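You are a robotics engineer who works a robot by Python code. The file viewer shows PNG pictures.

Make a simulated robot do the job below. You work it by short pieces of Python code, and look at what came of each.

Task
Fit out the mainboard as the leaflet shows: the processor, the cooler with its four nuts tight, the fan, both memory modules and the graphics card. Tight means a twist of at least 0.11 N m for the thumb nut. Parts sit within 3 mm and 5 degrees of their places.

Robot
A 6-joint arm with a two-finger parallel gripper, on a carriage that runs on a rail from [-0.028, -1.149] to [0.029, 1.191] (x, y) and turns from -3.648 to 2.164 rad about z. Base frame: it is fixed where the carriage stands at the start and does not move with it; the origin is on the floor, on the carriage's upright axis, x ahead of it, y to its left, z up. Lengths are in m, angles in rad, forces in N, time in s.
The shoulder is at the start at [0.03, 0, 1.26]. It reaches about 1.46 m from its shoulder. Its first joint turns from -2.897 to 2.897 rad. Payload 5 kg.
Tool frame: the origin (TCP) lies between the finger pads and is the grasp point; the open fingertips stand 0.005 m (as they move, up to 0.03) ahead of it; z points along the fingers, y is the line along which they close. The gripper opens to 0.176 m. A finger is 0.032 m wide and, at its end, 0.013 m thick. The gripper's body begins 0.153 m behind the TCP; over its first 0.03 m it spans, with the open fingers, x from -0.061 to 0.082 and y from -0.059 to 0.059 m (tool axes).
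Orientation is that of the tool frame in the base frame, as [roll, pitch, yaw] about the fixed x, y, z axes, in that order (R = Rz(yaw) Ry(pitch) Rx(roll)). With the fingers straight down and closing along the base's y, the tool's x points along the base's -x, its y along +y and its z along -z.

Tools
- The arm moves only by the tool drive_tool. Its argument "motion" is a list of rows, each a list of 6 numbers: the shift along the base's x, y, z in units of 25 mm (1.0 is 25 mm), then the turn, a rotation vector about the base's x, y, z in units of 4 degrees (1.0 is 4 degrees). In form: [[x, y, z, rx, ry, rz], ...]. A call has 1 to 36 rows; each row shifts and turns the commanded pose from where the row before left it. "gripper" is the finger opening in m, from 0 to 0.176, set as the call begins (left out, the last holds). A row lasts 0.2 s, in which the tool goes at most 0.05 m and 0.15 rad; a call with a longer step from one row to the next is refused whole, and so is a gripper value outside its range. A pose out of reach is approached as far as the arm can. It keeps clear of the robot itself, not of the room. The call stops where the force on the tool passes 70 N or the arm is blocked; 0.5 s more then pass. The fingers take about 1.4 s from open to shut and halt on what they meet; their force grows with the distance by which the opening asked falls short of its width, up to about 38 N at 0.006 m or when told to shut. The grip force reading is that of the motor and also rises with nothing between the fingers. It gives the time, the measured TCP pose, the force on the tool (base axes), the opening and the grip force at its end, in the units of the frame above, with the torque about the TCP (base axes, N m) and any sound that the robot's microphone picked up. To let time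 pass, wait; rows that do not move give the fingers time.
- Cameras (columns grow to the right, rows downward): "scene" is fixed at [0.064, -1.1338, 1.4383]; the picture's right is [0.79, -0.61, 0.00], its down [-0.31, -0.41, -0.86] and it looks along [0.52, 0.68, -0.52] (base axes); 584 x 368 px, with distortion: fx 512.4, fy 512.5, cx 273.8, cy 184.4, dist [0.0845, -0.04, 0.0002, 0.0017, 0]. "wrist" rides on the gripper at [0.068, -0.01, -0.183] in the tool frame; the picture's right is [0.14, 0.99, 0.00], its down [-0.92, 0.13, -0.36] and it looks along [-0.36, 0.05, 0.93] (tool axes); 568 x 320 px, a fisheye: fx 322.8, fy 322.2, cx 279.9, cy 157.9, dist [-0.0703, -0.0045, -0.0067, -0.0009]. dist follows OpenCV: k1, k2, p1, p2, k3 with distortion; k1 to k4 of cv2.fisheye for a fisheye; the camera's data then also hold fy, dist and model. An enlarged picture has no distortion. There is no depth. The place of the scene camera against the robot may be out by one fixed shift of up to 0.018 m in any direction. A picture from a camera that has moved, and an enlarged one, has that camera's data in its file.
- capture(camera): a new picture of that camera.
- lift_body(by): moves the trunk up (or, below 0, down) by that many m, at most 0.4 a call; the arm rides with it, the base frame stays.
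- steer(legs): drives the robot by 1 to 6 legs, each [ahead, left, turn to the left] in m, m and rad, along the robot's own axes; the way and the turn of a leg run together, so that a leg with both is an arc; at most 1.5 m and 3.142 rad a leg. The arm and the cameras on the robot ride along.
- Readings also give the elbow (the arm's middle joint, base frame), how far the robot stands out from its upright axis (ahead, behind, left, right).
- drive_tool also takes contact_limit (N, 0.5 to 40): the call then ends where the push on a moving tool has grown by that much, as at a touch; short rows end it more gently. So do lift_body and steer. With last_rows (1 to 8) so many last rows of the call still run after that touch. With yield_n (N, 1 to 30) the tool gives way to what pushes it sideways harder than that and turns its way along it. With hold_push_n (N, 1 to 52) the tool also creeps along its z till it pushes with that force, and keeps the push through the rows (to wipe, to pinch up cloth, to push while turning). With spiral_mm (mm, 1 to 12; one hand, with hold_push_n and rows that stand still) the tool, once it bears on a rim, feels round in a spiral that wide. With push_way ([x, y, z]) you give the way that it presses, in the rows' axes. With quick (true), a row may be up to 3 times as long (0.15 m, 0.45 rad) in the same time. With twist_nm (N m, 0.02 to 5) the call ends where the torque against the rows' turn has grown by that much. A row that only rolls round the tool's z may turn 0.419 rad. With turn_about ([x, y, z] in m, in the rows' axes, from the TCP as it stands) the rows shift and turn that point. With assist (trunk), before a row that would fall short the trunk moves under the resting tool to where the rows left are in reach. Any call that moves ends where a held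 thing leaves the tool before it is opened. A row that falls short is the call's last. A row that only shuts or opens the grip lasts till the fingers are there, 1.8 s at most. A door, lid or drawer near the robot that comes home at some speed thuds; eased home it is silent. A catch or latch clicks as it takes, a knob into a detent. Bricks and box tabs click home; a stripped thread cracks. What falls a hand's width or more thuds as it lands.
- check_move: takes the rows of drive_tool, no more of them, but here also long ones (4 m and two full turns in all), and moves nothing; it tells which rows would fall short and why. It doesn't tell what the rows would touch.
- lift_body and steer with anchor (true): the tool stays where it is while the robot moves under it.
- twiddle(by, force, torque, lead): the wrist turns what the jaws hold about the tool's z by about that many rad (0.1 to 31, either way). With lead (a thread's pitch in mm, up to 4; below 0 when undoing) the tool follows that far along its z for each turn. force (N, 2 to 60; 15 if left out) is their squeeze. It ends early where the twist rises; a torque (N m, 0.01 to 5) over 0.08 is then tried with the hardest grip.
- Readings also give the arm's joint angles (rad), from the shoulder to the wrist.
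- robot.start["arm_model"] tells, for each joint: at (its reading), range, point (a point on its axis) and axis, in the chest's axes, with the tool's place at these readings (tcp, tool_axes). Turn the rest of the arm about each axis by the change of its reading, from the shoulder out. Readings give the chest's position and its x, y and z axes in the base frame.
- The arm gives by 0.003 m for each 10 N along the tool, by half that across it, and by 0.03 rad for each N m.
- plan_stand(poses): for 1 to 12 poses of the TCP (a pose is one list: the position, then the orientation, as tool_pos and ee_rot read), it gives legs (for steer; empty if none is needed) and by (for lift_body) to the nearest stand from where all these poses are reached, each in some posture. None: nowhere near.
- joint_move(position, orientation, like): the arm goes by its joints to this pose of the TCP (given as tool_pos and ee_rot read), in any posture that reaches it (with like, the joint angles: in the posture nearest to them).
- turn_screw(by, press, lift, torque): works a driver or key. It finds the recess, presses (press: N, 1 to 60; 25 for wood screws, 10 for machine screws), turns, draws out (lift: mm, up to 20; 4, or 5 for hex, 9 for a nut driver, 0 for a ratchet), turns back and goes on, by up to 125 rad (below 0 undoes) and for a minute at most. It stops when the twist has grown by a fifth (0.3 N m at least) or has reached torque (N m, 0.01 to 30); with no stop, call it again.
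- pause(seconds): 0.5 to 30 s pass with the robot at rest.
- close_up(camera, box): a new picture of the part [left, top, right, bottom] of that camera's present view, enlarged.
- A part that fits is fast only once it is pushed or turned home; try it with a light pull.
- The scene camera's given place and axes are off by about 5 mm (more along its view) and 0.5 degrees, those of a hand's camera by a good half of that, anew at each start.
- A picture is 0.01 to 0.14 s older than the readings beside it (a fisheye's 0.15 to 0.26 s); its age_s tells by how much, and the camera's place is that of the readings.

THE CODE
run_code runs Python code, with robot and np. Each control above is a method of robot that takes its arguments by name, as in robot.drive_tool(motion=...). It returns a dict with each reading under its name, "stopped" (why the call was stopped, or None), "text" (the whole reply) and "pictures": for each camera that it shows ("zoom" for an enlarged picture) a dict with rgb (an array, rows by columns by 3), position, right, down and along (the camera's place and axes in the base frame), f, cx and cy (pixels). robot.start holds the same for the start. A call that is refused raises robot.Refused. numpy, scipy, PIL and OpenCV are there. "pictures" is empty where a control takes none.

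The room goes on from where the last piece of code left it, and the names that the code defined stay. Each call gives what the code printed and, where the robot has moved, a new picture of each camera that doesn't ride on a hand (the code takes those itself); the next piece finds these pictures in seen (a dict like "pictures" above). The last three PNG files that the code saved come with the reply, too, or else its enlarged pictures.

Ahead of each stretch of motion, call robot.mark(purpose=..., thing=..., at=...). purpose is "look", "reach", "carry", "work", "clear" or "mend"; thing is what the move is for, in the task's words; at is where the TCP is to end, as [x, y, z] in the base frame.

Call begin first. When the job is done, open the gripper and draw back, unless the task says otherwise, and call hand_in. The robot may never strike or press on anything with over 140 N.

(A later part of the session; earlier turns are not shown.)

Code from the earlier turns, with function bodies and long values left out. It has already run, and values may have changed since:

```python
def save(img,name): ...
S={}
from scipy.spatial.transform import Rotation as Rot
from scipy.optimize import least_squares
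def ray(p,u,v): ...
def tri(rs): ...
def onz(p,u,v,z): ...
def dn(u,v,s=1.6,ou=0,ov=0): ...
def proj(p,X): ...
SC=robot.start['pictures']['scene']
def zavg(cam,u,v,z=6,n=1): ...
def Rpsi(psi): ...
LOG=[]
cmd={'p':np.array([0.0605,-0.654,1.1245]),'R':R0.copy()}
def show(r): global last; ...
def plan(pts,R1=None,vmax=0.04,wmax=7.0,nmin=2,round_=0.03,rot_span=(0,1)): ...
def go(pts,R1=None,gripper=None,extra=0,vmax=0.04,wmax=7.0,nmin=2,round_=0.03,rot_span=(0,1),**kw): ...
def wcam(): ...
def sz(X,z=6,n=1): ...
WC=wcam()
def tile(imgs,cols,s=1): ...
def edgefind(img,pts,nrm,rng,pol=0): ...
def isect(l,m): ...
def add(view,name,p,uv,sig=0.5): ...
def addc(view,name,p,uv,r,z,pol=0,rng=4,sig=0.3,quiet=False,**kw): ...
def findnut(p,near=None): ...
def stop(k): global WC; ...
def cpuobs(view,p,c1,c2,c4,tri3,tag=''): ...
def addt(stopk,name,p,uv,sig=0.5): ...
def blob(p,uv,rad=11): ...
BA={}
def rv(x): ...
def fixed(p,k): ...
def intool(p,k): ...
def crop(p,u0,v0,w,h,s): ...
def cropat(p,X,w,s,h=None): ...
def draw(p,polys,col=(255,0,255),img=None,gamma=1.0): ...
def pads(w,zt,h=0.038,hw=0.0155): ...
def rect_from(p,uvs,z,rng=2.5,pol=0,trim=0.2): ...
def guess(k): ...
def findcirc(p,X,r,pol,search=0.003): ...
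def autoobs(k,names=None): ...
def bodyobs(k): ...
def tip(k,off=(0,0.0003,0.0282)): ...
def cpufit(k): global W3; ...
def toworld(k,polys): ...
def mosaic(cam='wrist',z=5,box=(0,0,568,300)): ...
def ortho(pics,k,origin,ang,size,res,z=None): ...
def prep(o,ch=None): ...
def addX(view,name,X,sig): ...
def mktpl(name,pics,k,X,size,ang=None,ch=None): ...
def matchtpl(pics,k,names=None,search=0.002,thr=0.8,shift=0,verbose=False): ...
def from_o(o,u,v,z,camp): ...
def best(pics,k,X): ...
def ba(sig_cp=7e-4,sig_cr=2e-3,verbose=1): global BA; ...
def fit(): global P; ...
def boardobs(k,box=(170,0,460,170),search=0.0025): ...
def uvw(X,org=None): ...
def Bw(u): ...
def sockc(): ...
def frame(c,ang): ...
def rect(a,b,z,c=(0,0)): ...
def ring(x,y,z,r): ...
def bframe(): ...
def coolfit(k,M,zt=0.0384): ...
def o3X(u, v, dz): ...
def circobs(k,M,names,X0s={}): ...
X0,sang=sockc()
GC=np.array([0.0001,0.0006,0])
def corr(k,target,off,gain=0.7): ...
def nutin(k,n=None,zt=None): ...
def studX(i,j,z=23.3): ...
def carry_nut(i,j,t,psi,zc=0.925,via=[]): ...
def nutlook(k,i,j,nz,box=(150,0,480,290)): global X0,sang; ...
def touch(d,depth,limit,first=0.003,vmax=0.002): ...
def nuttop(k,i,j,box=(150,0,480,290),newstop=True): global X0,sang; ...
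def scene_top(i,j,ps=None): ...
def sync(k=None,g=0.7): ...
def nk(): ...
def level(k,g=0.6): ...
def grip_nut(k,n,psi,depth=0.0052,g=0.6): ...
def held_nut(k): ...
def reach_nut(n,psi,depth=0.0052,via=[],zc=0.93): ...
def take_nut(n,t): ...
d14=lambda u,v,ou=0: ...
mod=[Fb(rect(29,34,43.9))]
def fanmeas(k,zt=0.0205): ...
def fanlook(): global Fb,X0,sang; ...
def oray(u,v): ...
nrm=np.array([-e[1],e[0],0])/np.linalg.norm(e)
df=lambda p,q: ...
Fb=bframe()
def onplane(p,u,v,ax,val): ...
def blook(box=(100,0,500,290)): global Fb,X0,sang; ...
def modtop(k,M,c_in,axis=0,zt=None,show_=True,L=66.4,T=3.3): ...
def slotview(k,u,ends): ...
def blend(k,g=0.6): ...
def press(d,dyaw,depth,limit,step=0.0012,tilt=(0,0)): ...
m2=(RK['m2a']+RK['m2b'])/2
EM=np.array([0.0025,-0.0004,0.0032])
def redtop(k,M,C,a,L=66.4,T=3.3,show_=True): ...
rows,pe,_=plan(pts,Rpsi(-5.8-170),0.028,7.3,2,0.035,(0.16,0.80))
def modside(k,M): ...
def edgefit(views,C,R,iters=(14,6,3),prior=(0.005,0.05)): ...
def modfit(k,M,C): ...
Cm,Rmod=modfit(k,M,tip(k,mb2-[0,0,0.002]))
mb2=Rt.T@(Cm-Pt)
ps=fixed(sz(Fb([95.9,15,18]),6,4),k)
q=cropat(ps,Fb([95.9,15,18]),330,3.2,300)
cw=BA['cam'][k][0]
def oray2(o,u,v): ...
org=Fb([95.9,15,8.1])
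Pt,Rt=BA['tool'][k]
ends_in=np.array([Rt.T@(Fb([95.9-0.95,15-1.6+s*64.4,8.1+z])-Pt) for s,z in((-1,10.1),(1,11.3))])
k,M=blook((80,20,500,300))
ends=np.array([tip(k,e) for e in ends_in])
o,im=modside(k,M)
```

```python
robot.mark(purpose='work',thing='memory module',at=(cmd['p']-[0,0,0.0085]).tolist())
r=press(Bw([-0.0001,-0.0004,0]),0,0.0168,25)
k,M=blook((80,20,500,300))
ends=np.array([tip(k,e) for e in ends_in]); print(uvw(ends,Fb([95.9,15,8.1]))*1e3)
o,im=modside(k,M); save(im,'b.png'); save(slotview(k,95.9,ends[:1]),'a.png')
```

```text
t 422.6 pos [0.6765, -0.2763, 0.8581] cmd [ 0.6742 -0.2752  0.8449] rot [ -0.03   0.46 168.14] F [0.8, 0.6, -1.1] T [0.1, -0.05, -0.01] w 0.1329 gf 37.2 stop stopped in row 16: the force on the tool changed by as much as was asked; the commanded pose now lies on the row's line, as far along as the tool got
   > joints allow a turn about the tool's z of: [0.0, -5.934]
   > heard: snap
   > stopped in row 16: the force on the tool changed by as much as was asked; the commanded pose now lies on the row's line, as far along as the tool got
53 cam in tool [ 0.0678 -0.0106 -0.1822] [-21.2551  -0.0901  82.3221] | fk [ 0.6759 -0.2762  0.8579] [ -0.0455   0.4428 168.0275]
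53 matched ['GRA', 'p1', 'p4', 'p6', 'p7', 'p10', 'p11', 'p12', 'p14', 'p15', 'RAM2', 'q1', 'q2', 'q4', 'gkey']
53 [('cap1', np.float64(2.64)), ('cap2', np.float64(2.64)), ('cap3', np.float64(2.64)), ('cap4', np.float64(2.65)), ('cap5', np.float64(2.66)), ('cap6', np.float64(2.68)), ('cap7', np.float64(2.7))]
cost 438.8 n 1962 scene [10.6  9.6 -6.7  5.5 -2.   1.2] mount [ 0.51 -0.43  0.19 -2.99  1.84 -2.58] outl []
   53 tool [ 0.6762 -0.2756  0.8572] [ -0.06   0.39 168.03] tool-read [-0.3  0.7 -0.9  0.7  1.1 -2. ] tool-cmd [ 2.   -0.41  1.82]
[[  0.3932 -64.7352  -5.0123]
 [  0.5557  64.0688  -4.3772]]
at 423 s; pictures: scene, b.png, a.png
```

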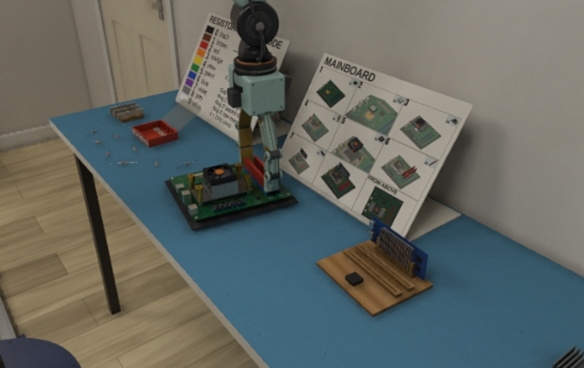

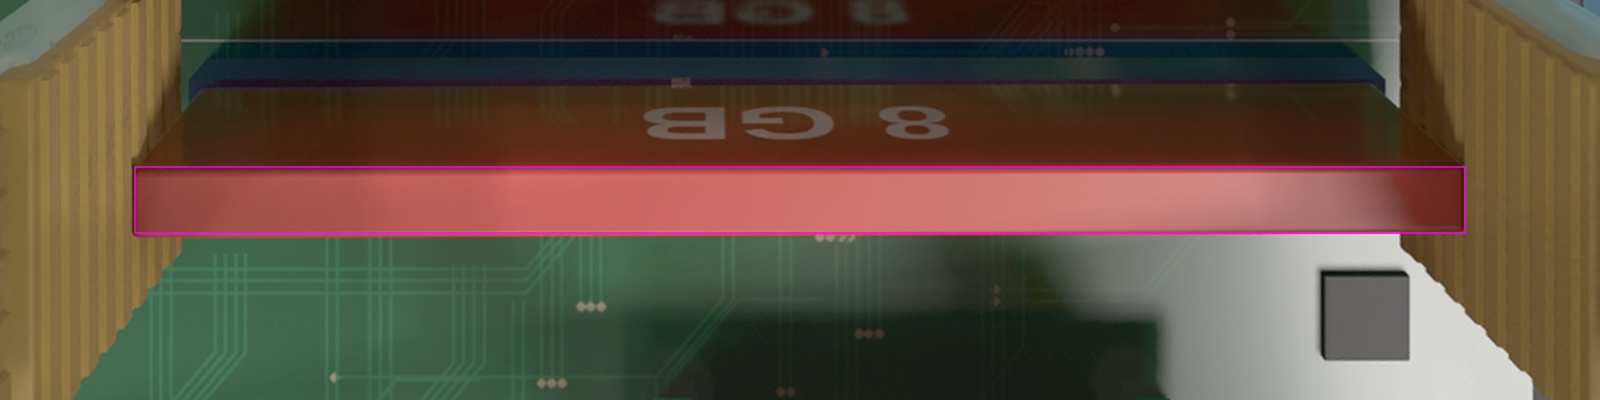

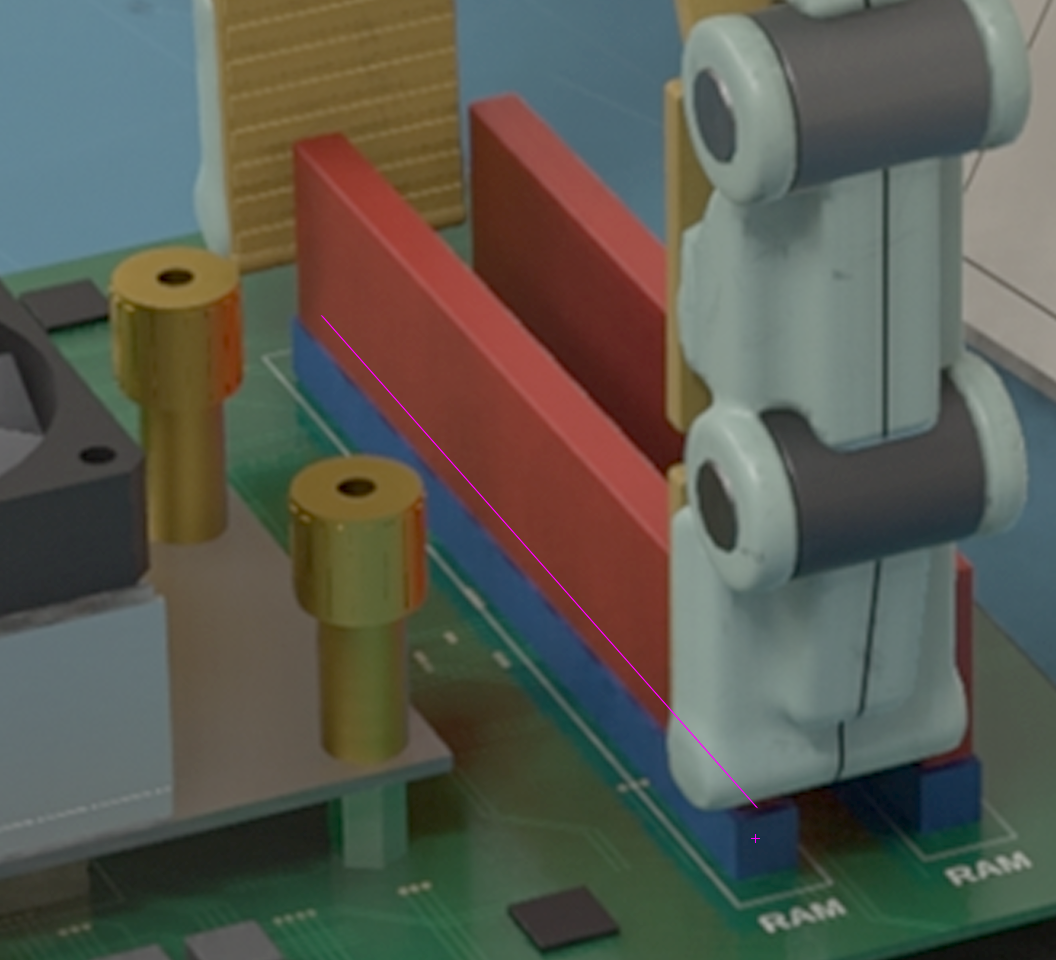

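```python
r=go(cmd['p']+[0,0,0.0012],extra=2); mf=r.get('mean force')
assert mf[2]<-2.0 and r['tool_pos'][2]<0.8592
cmd['p'][2]=0.8572+0.0015-EM[2]
robot.mark(purpose='clear',thing='memory module',at=(cmd['p']+[0,0,0.06]).tolist())
r=robot.drive_tool(motion=[[0]*6]+[[0,0,z/0.025,0,0,0] for z in(.006,.015,.022,.017)],gripper=0.144); cmd['p'][2]+=0.06; show(r)
gc=np.r_[(m2+0.030*nrm)[:2],0.8735]; Rg=Rpsi(-95.8); g_in=GC+[0,0.0056,0.0033]; tgt=gc-Rg@g_in-EM
robot.mark(purpose='reach',thing='graphics card',at=tgt.tolist())
r=go([np.r_[cmd['p'][:2]*0.85+tgt[:2]*0.15,0.94],np.r_[tgt[:2],0.955],tgt+[0,0,0.036]],Rg,gripper=0.028,vmax=0.035,round_=0.035,rot_span=(0.1,0.8))
k=nk(); stop(k); autoobs(k); bodyobs(k); fit()
Mr=mosaic('wrist',6,(230,0,350,260)); Pt,Rt=BA['tool'][k]; print('card in tool',Rt.T@(gc-Pt)-GC)
o=ortho(Mr,k,gc-[0,0,0.0065],-95.8,(0.18,0.06),0.00012); Fg=frame(gc,-95.8)
save(draw(o,[Fg(rect(38.5,6.4,0,(0,-5.6)))],gamma=.7),'b.png')
save(tile([WC['rgb'],sz(gc,4)['rgb']],2,1.2),'a.png')
```

```text
t 423.5 pos [0.6765, -0.2763, 0.8581] cmd [ 0.6742 -0.2752  0.8566] rot [ -0.03   0.46 168.14] F [2.0, -2.2, -3.5] T [0.03, -0.03, -0.03] w 0.1329 gf 37.3 stop None
   > mean force: [2.03, -2.43, -2.96]
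   > joints allow a turn about the tool's z of: [0.0, -5.934]
t 425.4 pos [0.6755, -0.2766, 0.9184] cmd [ 0.6742 -0.2752  0.9155] rot [ -0.03   0.57 168.14] F [-0.8, 0.7, 0.4] T [0.0, 0.05, 0.05] w 0.1436 gf 0.1 stop None
   > joints allow a turn about the tool's z of: [0.0, -5.934]
t 430.2 pos [0.71, -0.6604, 0.914] cmd [ 0.7091 -0.657   0.9096] rot [ -0.09   0.23 -95.89] F [-0.6, 0.8, 0.0] T [0.03, -0.01, 0.0] w 0.0287 gf 0.1 stop None
   > joints allow a turn about the tool's z of: [2.094, -3.84]
54 cam in tool [ 0.07   -0.0096 -0.1827] [-21.315   -0.007   82.1152] | fk [ 0.7087 -0.6593  0.9136] [ -0.1108   0.1911 -95.9289]
seen []
body ['bs0', 'bs1', 'bs2', 'bs3']
cost 440.9 n 1970 scene [10.6  9.6 -6.7  5.5 -2.   1.2] mount [ 0.53 -0.44  0.2  -2.99  1.82 -2.57] outl []
   54 tool [ 0.7097 -0.6594  0.9137] [ -0.08   0.16 -95.92] tool-read [-0.3  1.  -0.3 -1.1 -0.  -0.5] tool-cmd [ 0.54 -2.41  4.13]
card in tool [0.0021 0.0074 0.0402]
at 430 s; pictures: scene, b.png, a.png
```

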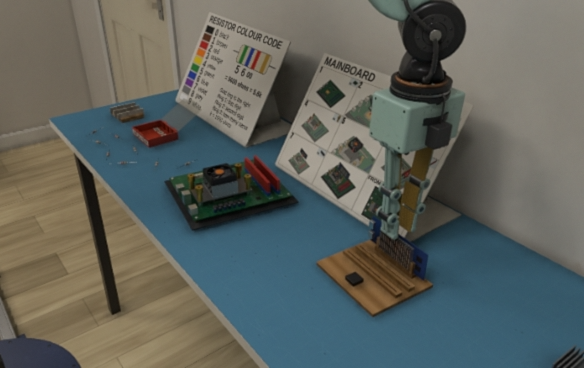

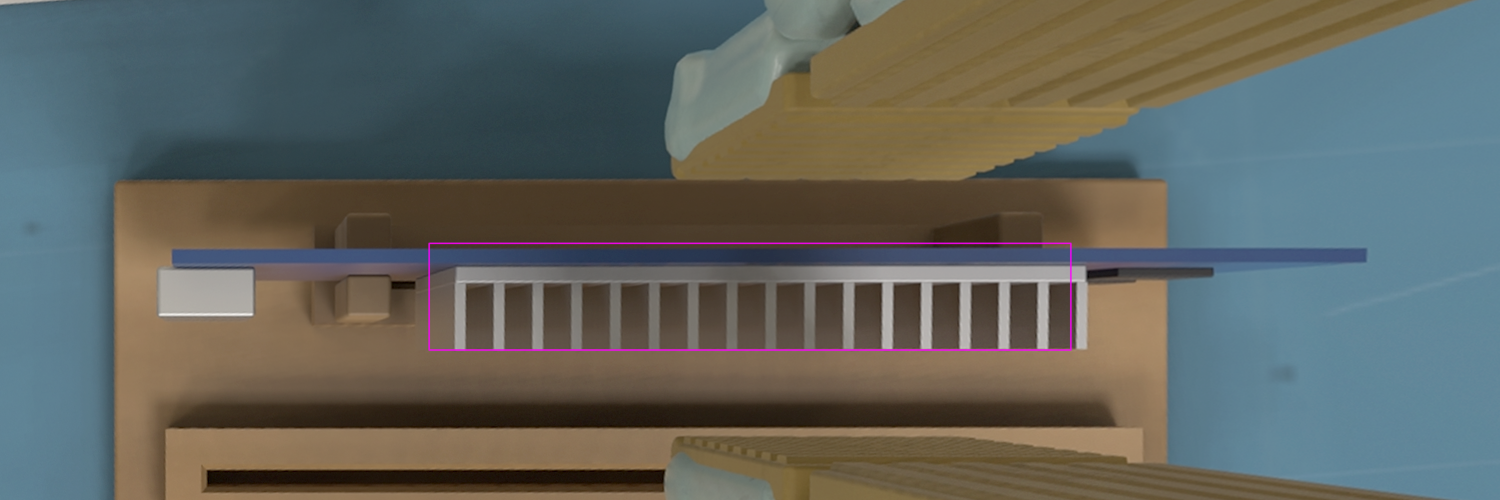

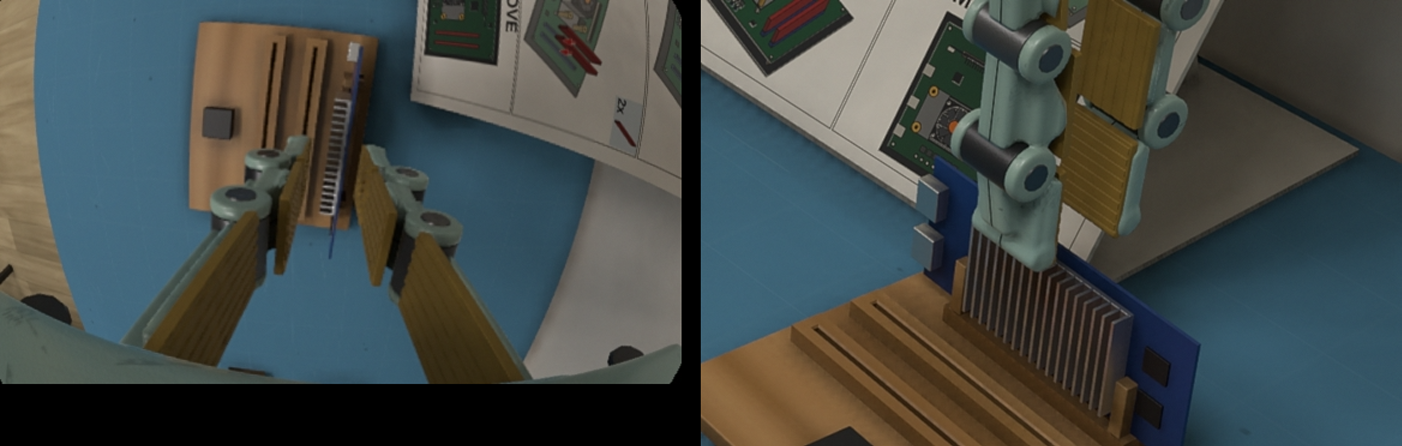

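```python
r=go(cmd['p']+[0.0001,-0.0015,-0.036],vmax=0.008,contact_limit=6)
k=nk(); stop(k); autoobs(k); bodyobs(k); fit()
def toolortho(M,k,z,size=(0.17,0.04),res=0.00011):
    Pt,Rt=BA['tool'][k]; a=np.degrees(np.arctan2(-Rt[1,0],-Rt[0,0])); return ortho(M,k,tip(k,GC+[0,0,z]),a,size,res)
Mr=mosaic('wrist',6,(230,0,350,290)); Pt,Rt=BA['tool'][k]; print('card in tool',Rt.T@(gc-Pt)-GC)
zt=(Rt.T@(gc-Pt))[2]; o=toolortho(Mr,k,zt+0.0065)
save(draw(o,toworld(k,[np.array(rect(38,6.2,zt*1e3+6.5))/1e3+GC]),gamma=.7),'b.png')
```

```text
t 432.4 pos [0.7087, -0.6603, 0.8783] cmd [ 0.7092 -0.6585  0.8736] rot [ -0.03   0.11 -95.89] F [0.5, -0.1, 0.8] T [0.08, 0.03, -0.01] w 0.0287 gf 0.0 stop None
   > joints allow a turn about the tool's z of: [2.094, -3.84]
55 cam in tool [ 0.0692 -0.0076 -0.1821] [-21.3003   0.0297  82.0943] | fk [ 0.7094 -0.66    0.8775] [ -0.0227   0.1177 -95.8743]
seen []
body ['bs1', 'bs2', 'bs3']
cost 443.5 n 1976 scene [10.6  9.6 -6.7  5.5 -2.   1.2] mount [ 0.54 -0.42  0.23 -2.98  1.8  -2.54] outl []
   55 tool [ 0.7097 -0.6601  0.878 ] [ -0.06   0.08 -95.91] tool-read [ 1.   0.2 -0.3 -0.6  0.6 -0.3] tool-cmd [ 0.44 -1.65  4.39]
card in tool [0.0029 0.0073 0.0045]
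at 432 s; pictures: scene, b.png
```

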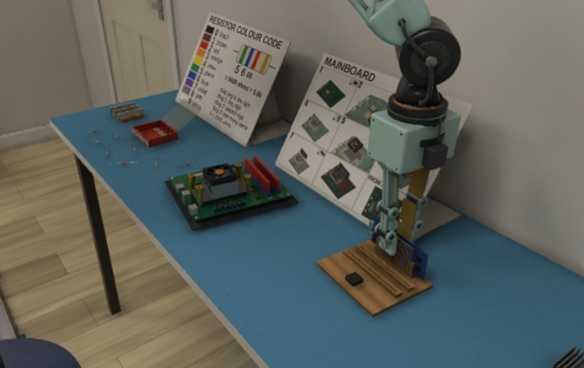

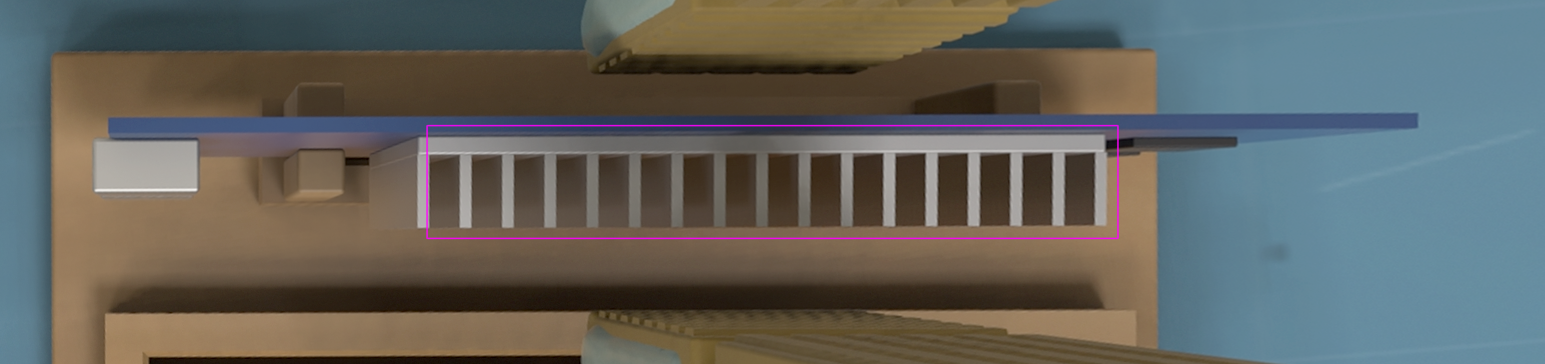

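```python
d=cmd['R']@np.array([0.0004,0.0010,0])
r=robot.drive_tool(motion=[np.r_[d/0.025,0,0,0].tolist(),[0]*6,[0]*6],gripper=0.0); cmd['p']+=d; show(r); assert 0.009<r['width']<0.0145
gb_in=GC+[0.0006,0.0054,0.0045+0.063]; Rg=Rpsi(sang); EM=np.array([0.0012,-0.0008,0.0035])
hov=Fb([4.9,94.9,8.1+11])-Rg@gb_in-EM
robot.mark(purpose='carry',thing='graphics card',at=(hov-[0,0,0.016]).tolist())
r=go([np.r_[cmd['p'][:2],0.98],np.r_[hov[:2],0.98],hov],Rg,vmax=0.028,round_=0.035,rot_span=(0.16,0.8))
k,M=blook((60,0,460,300))
def gview(k,polys=[]):
    ps=fixed(sz(Fb([4.9,94.9,40]),5,3),k); q=crop(ps,0,0,584,372,2.6); return q,draw(q,polys,gamma=.6)
ends=np.array([tip(k,gb_in+[s*0.042,0,0]) for s in(1,-1)]); print(uvw(ends,Fb([4.9,94.9,8.1]))*1e3)
top=[tip(k,gb_in+[s*0.070,0,-0.063]) for s in(1,-1)]
q,im=gview(k,[[e] for e in ends]+[[t] for t in top]); save(im,'a.png')
o=ortho(M,k,Fb([4.9,92,8.1]),sang,(0.19,0.05),0.00012); save(draw(o,[ends,Fb(rect(45.35,4,8.1,(4.9,94.9)))]+[[t] for t in top],gamma=.7),'b.png')
```

```text
t 433.0 pos [0.7105, -0.6616, 0.8793] cmd [ 0.7103 -0.6582  0.8736] rot [ -0.03   0.11 -95.83] F [-0.2, -0.6, 0.9] T [0.0, -0.07, 0.03] w 0.0121 gf 37.4 stop None
   > mean force: [0.83, 0.25, 0.45]
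   > joints allow a turn about the tool's z of: [2.094, -3.84]
t 438.8 pos [0.5995, -0.1846, 0.9081] cmd [ 0.5983 -0.1829  0.9044] rot [ -0.21   0.06 -11.89] F [0.4, 0.0, -1.5] T [0.02, 0.01, -0.03] w 0.0116 gf 37.6 stop None
   > joints allow a turn about the tool's z of: [3.142, -2.967]
56 cam in tool [ 0.0682 -0.0094 -0.1842] [-21.3236   0.0993  82.1215] | fk [ 0.5983 -0.1849  0.9091] [ -0.0599   0.0398 -11.9714]
56 matched ['p1', 'p2', 'p6', 'p9', 'p10', 'p14', 'p15', 'p16', 'c1', 'c2', 'c3', 'q1', 'q2', 'q4', 'q5', 'q6']
56 [('cap1', np.float64(2.65)), ('cap2', np.float64(2.64)), ('cap3', np.float64(2.64)), ('cap4', np.float64(2.64)), ('cap5', np.float64(2.65)), ('cap6', np.float64(2.64)), ('cap7', np.float64(2.64))]
cost 449.4 n 2022 scene [10.6  9.7 -6.7  5.5 -2.   1.2] mount [ 0.55 -0.42  0.21 -3.03  1.74 -2.53] outl []
   56 tool [ 0.5997 -0.1843  0.9092] [ -0.09  -0.07 -11.89] tool-read [ 0.2  0.3  1.1  1.6 -2.7  0. ] tool-cmd [ 1.39 -1.4   4.79]
[[-41.6316  -0.8128  12.2383]
 [ 42.3676  -0.4606  12.3452]]
at 439 s; pictures: scene, a.png, b.png
```

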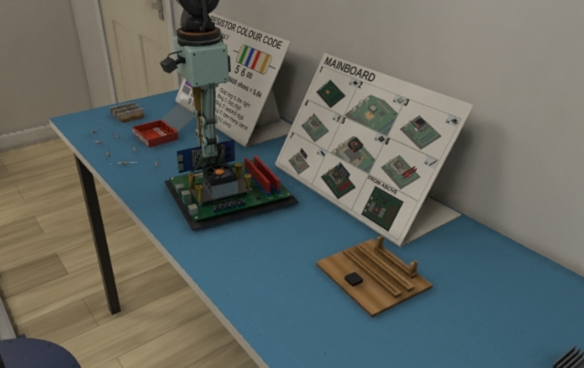

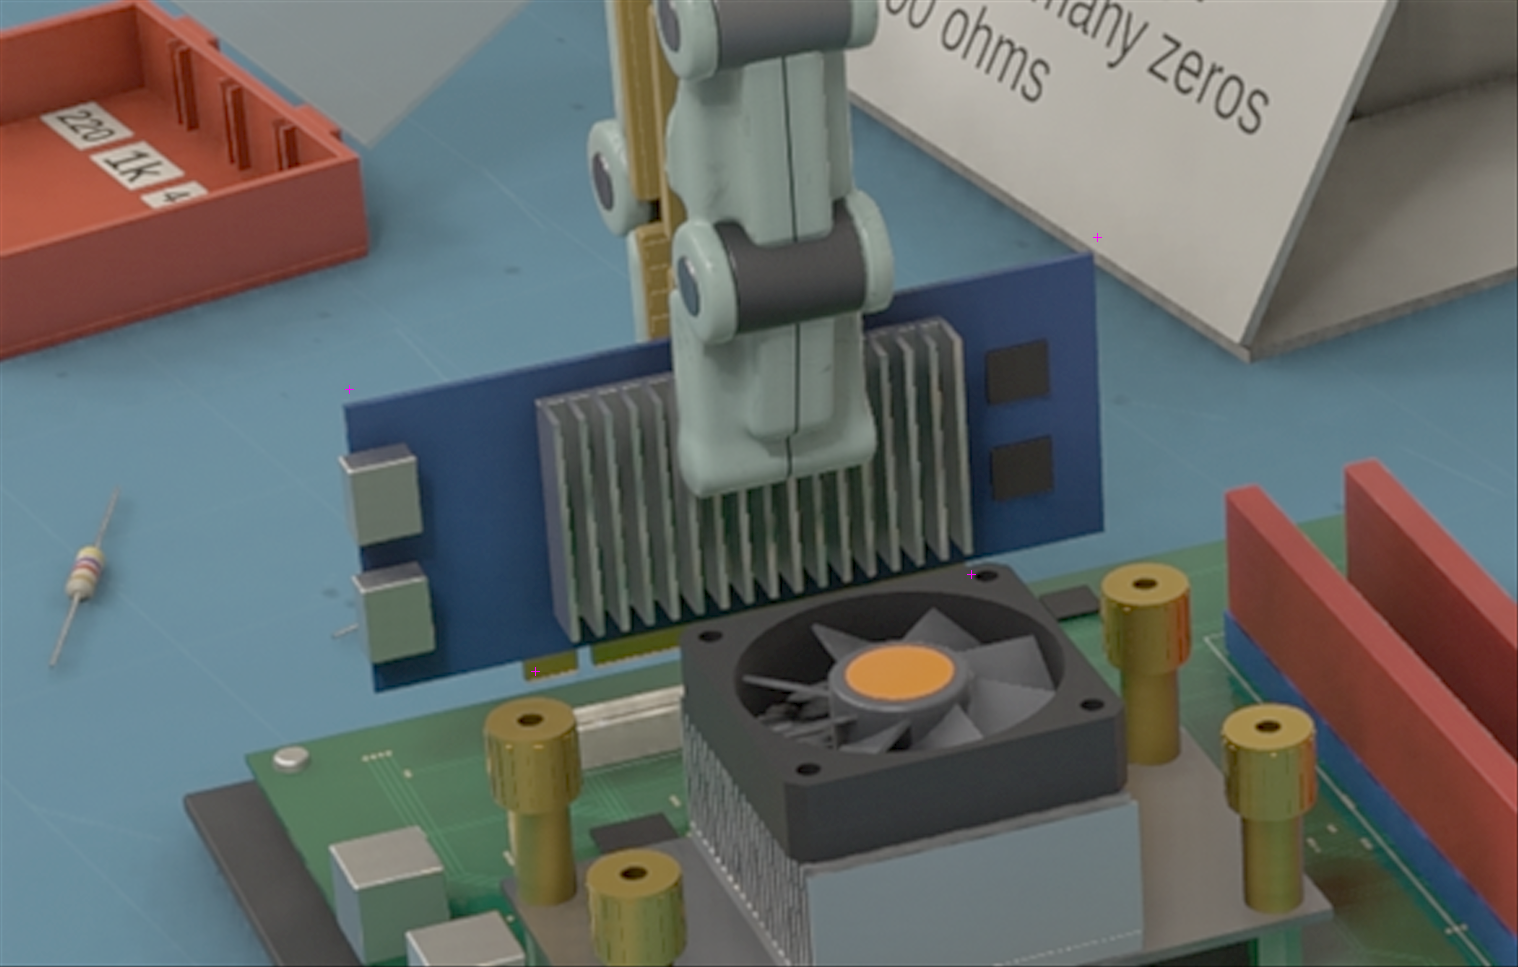

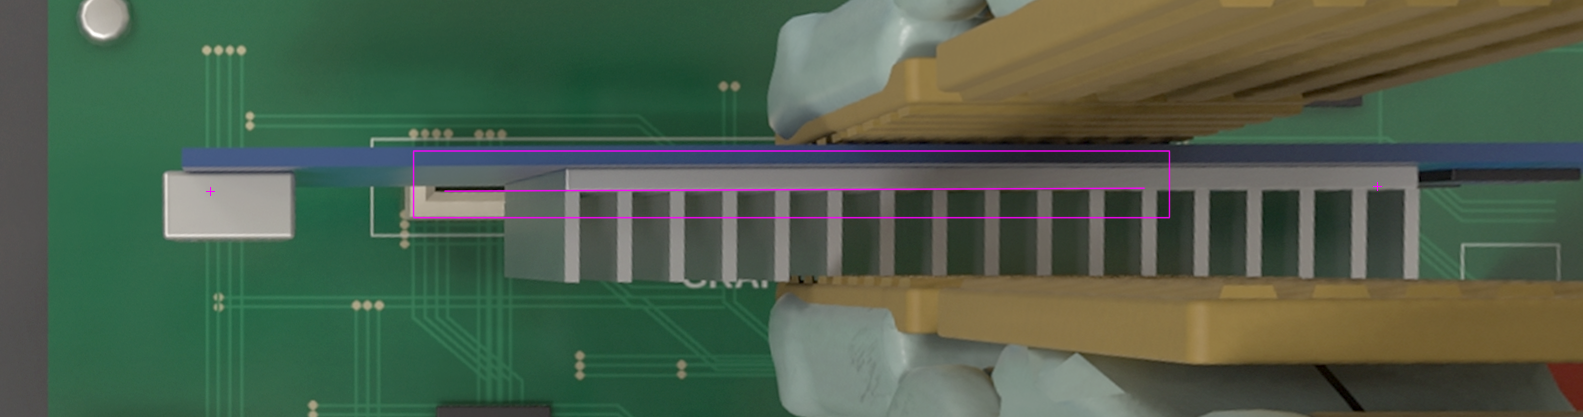

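```python
cw=BA['cam'][k][0]; org=Fb([4.9,94.9,8.1])
X,e=tri([oray2(o,182,159),ray(q,345,405)]); print('top left',uvw(X,org)*1e3,e)
def onv(ray_,v):
    o_,d_=ray_; a=uvw(o_,org); b=uvw(o_+d_,org)-a; return (a+b*(v/1e3-a[1])/b[1])*1e3
def onw(ray_,w):
    o_,d_=ray_; a=uvw(o_,org); b=uvw(o_+d_,org)-a; return (a+b*(w/1e3-a[2])/b[2])*1e3
v0=uvw(X,org)[1]*1e3
for n,uv,v in(('TR',(1092,253),v0+.4),('BL',(375,691),v0-.8),('BR',(1104,531),v0-.8),('edgeL',(526,681),v0-.8),('notchL',(578,670),v0-.8),('notchR',(593,666),v0-.8)): print(n,onv(ray(q,*uv),v))
print('lower face edge',onw(oray2(o,350,186),16),onw(oray2(o,470,187),11),'top right',onw(oray2(o,1560,153.5),uvw(X,org)[2]*1e3))
ps0=fixed(S['socket'],0)
for uv in(dn(176,141),dn(526,62),dn(534,75),dn(185,153)): print('slot corner',onw(ray(ps0,*uv),0))
```

```text
top left [-71.2822  -2.2124  73.0843] [np.float64(0.0002657660003113869), np.float64(0.00026576600031137524)]
TR [68.5398 -1.8124 73.1757]
BL [-71.4747  -3.0124  16.4189]
BR [67.9545 -3.0124 16.6954]
edgeL [-43.9514  -3.0124  11.8018]
notchL [-34.2109  -3.0124  11.7235]
notchR [-31.3763  -3.0124  11.8688]
lower face edge [-53.8092  -1.1851  16.    ] [-39.7335  -1.011   11.    ] top right [47.8723 -1.6693 73.0843]
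slot corner [-45.6087   2.0765   0.    ]
slot corner [46.5125  2.8127  0.    ]
slot corner [45.924  -4.4214  0.    ]
slot corner [-45.3923  -4.5878   0.    ]
at 439 s; pictures: none, as the robot has not moved
```

```python
Pt,Rt=BA['tool'][k]; ge_in=np.array([Rt.T@(Fb([4.9-1.4+s*42,94.9+v,8.1+10.8])-Pt) for s,v in((-1,-0.15),(1,0.2))]); gb=ge_in.mean(0)
Rn=rv(np.radians(Bw([-1.6,0,-0.1])))@cmd['R']
pn=cmd['p']+cmd['R']@gb-Rn@gb+Bw([0.0013,-0.0003,-0.0075])
r=go(pn,Rn,vmax=0.002,contact_limit=5)
def glook():
    global k,M,o,q,cw,org
    k,M=blook((60,0,460,300)); org=Fb([4.9,94.9,8.1]); cw=BA['cam'][k][0]
    ends=np.array([tip(k,e) for e in ge_in]); print(uvw(ends,org)*1e3)
    q,im=gview(k,[[e] for e in ends]); save(im[250:900,250:1250],'a.png')
    o=ortho(M,k,Fb([4.9,92,8.1]),sang,(0.19,0.05),0.00012); save(draw(o,[[e] for e in ends],gamma=.7),'b.png'); return uvw(ends,org)
E_=glook()
```

```text
t 440.3 pos [0.5996, -0.1842, 0.9012] cmd [ 0.5999 -0.1816  0.8971] rot [ -1.7    0.17 -12.12] F [0.4, -0.3, -1.3] T [0.0, 0.0, -0.02] w 0.0116 gf 37.4 stop None
   > joints allow a turn about the tool's z of: [2.967, -3.142]
57 cam in tool [ 0.0669 -0.0057 -0.1851] [-21.0561   0.0376  82.0996] | fk [ 0.5994 -0.1834  0.9023] [ -1.7032   0.175  -12.2092]
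57 matched ['p1', 'p2', 'p6', 'p9', 'p10', 'p14', 'p15', 'p16', 'c1', 'c2', 'c3', 'q1', 'q2', 'q4', 'q5', 'q6']
57 [('cap1', np.float64(2.66)), ('cap2', np.float64(2.65)), ('cap3', np.float64(2.65)), ('cap4', np.float64(2.65)), ('cap5', np.float64(2.65)), ('cap6', np.float64(2.65)), ('cap7', np.float64(2.65))]
cost 474.8 n 2068 scene [10.7  9.7 -6.7  5.5 -1.9  1.2] mount [ 0.55 -0.38  0.16 -3.11  1.66 -2.41] outl []
   57 tool [ 0.6006 -0.182   0.902 ] [ -1.53   0.06 -12.4 ] tool-read [ 1.   2.2  0.8  2.4 -2.4 -4.9] tool-cmd [ 0.69 -0.41  4.87]
[[-43.1328   0.9614   3.4389]
 [ 40.8667   0.5669   3.2372]]
at 440 s; pictures: scene, a.png, b.png
```

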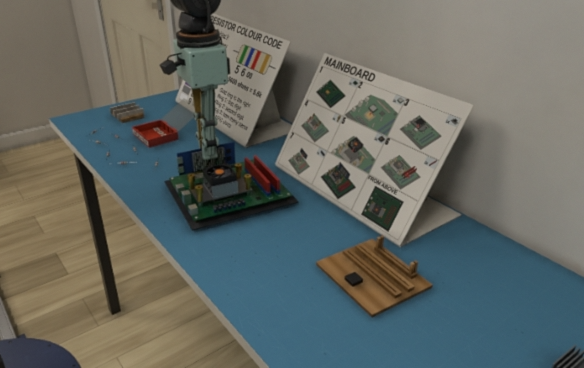

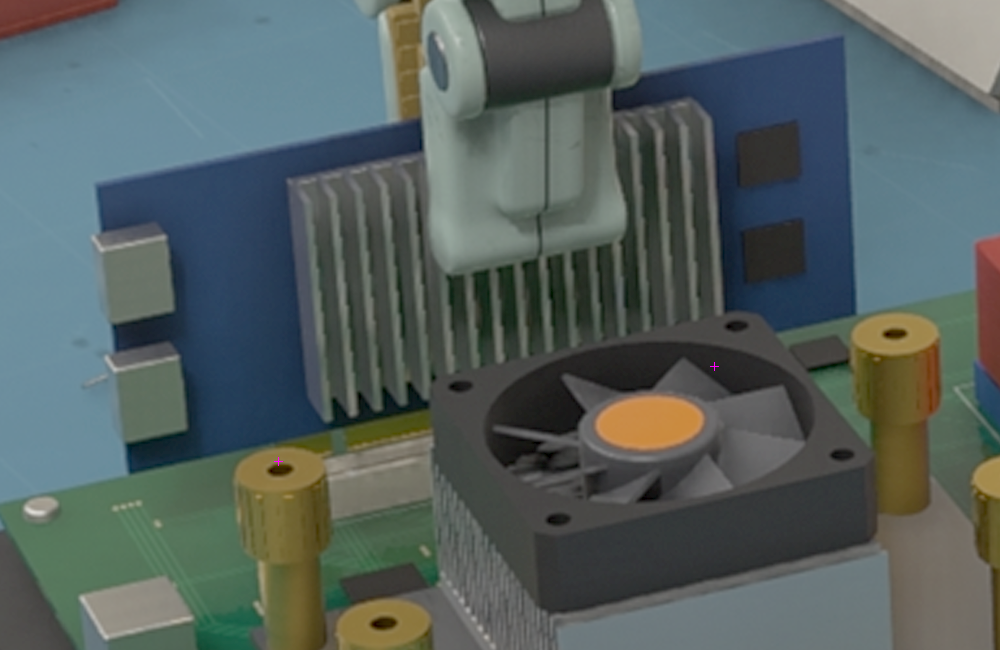

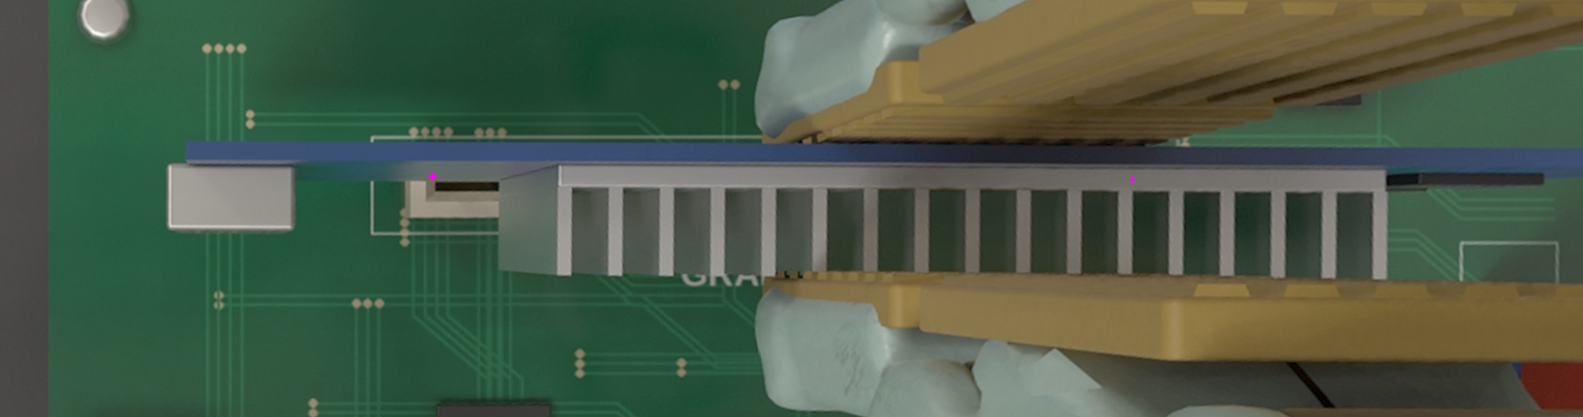

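```python
robot.mark(purpose='work',thing='graphics card',at=(cmd['p']-[0,0,0.008]).tolist())
r=press(Bw([0.0009,-0.00065,0]),0.2,0.0168,25)
E_=glook()
```

```text
t 444.1 pos [0.6025, -0.184, 0.8937] cmd [ 0.6007 -0.1824  0.8795] rot [ -1.24   0.17 -12.07] F [1.7, 2.3, 1.1] T [0.04, 0.02, -0.03] w 0.0116 gf 37.1 stop stopped in row 16: the force on the tool changed by as much as was asked; the commanded pose now lies on the row's line, as far along as the tool got
   > joints allow a turn about the tool's z of: [2.967, -3.142]
   > heard: snap
   > stopped in row 16: the force on the tool changed by as much as was asked; the commanded pose now lies on the row's line, as far along as the tool got
58 cam in tool [ 0.0692 -0.0074 -0.1838] [-21.2959   0.0339  82.0186] | fk [ 0.6018 -0.1833  0.8942] [ -1.2765  -0.0152 -12.053 ]
58 matched ['p1', 'p2', 'p6', 'p9', 'p10', 'p14', 'p15', 'p16', 'c1', 'c2', 'c3', 'q1', 'q2', 'q4', 'q5', 'q6']
58 [('cap1', np.float64(2.66)), ('cap2', np.float64(2.64)), ('cap3', np.float64(2.65)), ('cap4', np.float64(2.64)), ('cap5', np.float64(2.65)), ('cap6', np.float64(2.64)), ('cap7', np.float64(2.64))]
cost 481.9 n 2114 scene [10.6  9.8 -6.7  5.5 -1.9  1.1] mount [ 0.58 -0.36  0.15 -3.11  1.64 -2.35] outl []
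   58 tool [ 0.6018 -0.1831  0.8935] [ -1.26   0.12 -12.02] tool-read [-0.7  0.9 -0.2 -0.6 -0.8  0.8] tool-cmd [ 1.11 -0.66  3.1 ]
[[-41.8795   0.1761  -4.996 ]
 [ 42.1206   0.3445  -5.2762]]
at 444 s; pictures: scene, a.png, b.png
```

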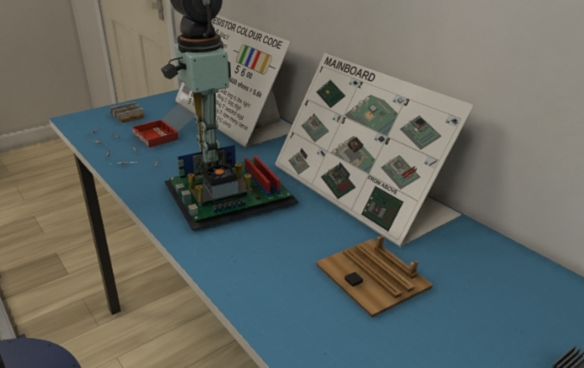

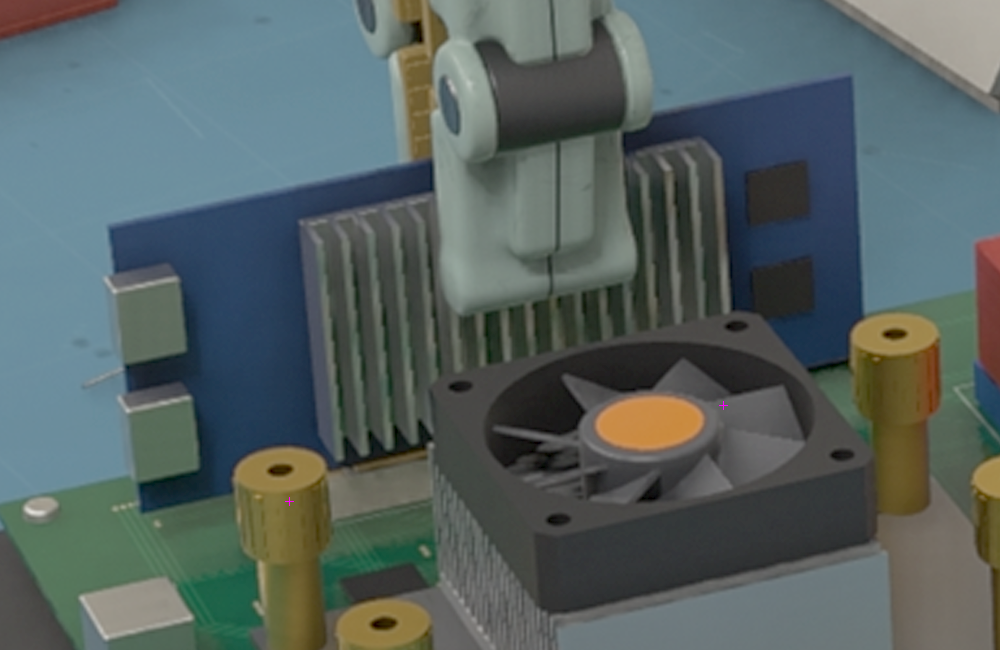

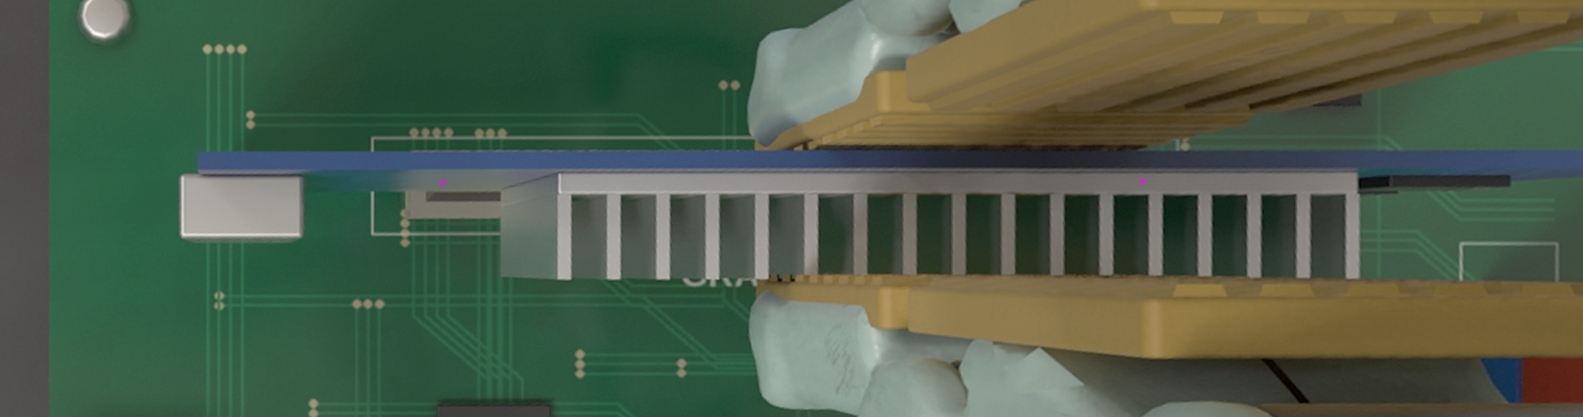

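```python
r=go(cmd['p']+[0,0,0.0018],extra=2); mf=r.get('mean force')
assert mf[2]<-2.3 and r['tool_pos'][2]<0.8948
end=np.array([0.55,-0.24,1.06])
robot.mark(purpose='clear',thing='graphics card',at=end.tolist())
rows,pe,Re=plan([np.r_[cmd['p'][:2],0.975],end],Rpsi(sang),0.03,7,2,0.035,(0.3,1))
r=robot.drive_tool(motion=[[0]*6]+rows.tolist(),gripper=0.04); cmd['p']=pe;cmd['R']=Re; show(r)
k,M=blook((150,20,430,290))
save(tile([draw(ortho(M,k,Fb([35,28,25]),sang,(0.27,0.24),0.0003),[],gamma=.75)],1),'b.png')
Sf=fixed(zavg('scene',232,188,4,3),k)
mod=[Fb(rect(3.3,66.5,33.6,(u,15))) for u in(95.9,119.9)]+[Fb(rect(70,.8,65.6,(4.9,94.9)))]+[Fb(ring(25*i+.45,25*j,58.9,2.2)) for i in(-1,1) for j in(-1,1)]
save(draw(crop(Sf,0,0,584,372,2.5),mod,gamma=.75),'a.png')
for i,j in((-1,-1),(1,1),(-1,1),(1,-1)): scene_top(i,j)
now=robot.capture(camera='scene')['pictures']['scene']['rgb']; save(tile([SC['rgb'],now],2,1.5),'c.png')
print([l for r_,_,_ in LOG for l in r_['text'].split('\n') if 'heard' in l])
```

```text
t 444.9 pos [0.6026, -0.1841, 0.8937] cmd [ 0.6007 -0.1824  0.8922] rot [ -1.24   0.17 -12.07] F [0.7, 5.2, -1.7] T [0.12, -0.02, -0.02] w 0.0116 gf 37.3 stop None
   > mean force: [1.01, 5.52, -1.43]
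   > joints allow a turn about the tool's z of: [2.967, -3.142]
Traceback (most recent call last):
  File "code83", line 3, in <module>
    assert mf[2]<-2.3 and r['tool_pos'][2]<0.8948
           ^^^^^^^^^^^^^^^^^^^^^^^^^^^^^^^^^^^^^^
AssertionError
at 445 s; pictures: scene
```

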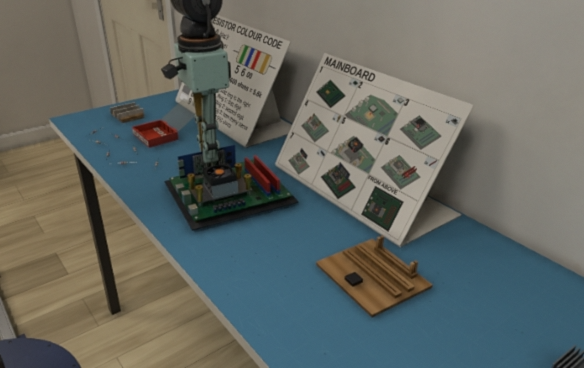

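```python
r=go(cmd['p']+[0,0.0005,0.0011],extra=2); mf=r.get('mean force')
assert mf[2]<-2.5 and r['tool_pos'][2]<0.8948
end=np.array([0.55,-0.24,1.06])
robot.mark(purpose='clear',thing='graphics card',at=end.tolist())
rows,pe,Re=plan([np.r_[cmd['p'][:2],0.975],end],Rpsi(sang),0.03,7,2,0.035,(0.3,1))
r=robot.drive_tool(motion=[[0]*6]+rows.tolist(),gripper=0.04); cmd['p']=pe;cmd['R']=Re; show(r)
k,M=blook((150,20,430,290))
save(tile([draw(ortho(M,k,Fb([35,28,25]),sang,(0.27,0.24),0.0003),[],gamma=.75)],1),'b.png')
Sf=fixed(zavg('scene',232,188,4,3),k)
mod=[Fb(rect(3.3,66.5,33.6,(u,15))) for u in(95.9,119.9)]+[Fb(rect(70,.8,65.6,(4.9,94.9)))]+[Fb(ring(25*i+.45,25*j,58.9,2.2)) for i in(-1,1) for j in(-1,1)]
save(draw(crop(Sf,0,0,584,372,2.5),mod,gamma=.75),'a.png')
for i,j in((-1,-1),(1,1),(-1,1),(1,-1)): scene_top(i,j)
now=robot.capture(camera='scene')['pictures']['scene']['rgb']; save(tile([SC['rgb'],now],2,1.5),'c.png')
print([l for r_,_,_ in LOG for l in r_['text'].split('\n') if 'heard' in l])
```

```text
t 445.8 pos [0.6026, -0.184, 0.8937] cmd [ 0.6007 -0.1819  0.8933] rot [ -1.24   0.17 -12.07] F [1.9, 2.1, -9.5] T [0.08, -0.06, 0.05] w 0.0116 gf 37.6 stop None
   > mean force: [1.57, 1.3, -8.32]
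   > joints allow a turn about the tool's z of: [2.967, -3.142]
t 449.1 pos [0.5509, -0.2423, 1.0628] cmd [ 0.55 -0.24  1.06] rot [ -0.21   0.   -12.07] F [-0.6, -0.1, -1.2] T [0.02, 0.03, -0.01] w 0.04 gf 0.0 stop None
   > joints allow a turn about the tool's z of: [3.142, -2.793]
59 cam in tool [ 0.068  -0.0082 -0.1845] [-21.3628  -0.0203  82.0733] | fk [ 0.5504 -0.2416  1.0643] [ -0.1727  -0.0446 -12.0564]
59 matched ['p1', 'p2', 'p7', 'p10', 'p13', 'p14', 'p15', 'p16', 'c1', 'q1', 'q4', 'q5', 'q6', 'q9']
59 [('cap1', np.float64(2.66)), ('cap2', np.float64(2.65)), ('cap3', np.float64(2.65)), ('cap4', np.float64(2.65)), ('cap5', np.float64(2.66)), ('cap6', np.float64(2.65))]
cost 492.3 n 2154 scene [10.6  9.7 -6.7  5.5 -1.9  1.1] mount [ 0.57 -0.36  0.13 -3.15  1.6  -2.43] outl []
   59 tool [ 0.5518 -0.2411  1.0628] [ -0.11  -0.11 -11.94] tool-read [ 0.9  1.2 -0.   1.2 -2.3  2.2] tool-cmd [ 1.77 -1.1   2.75]
scene: top over plate 33.95 off 0.19 (score 97 r 2.14)
scene: top over plate 34.08 off 0.22 (score 91 r 2.12)
scene: top over plate 33.95 off 0.27 (score 81 r 2.14)
scene: top over plate 34.03 off 0.25 (score 98 r 2.14)
['heard: snap', 'heard: snap', 'heard: snap', 'heard: snap']
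at 449 s; pictures: scene, b.png, a.png, c.png
```

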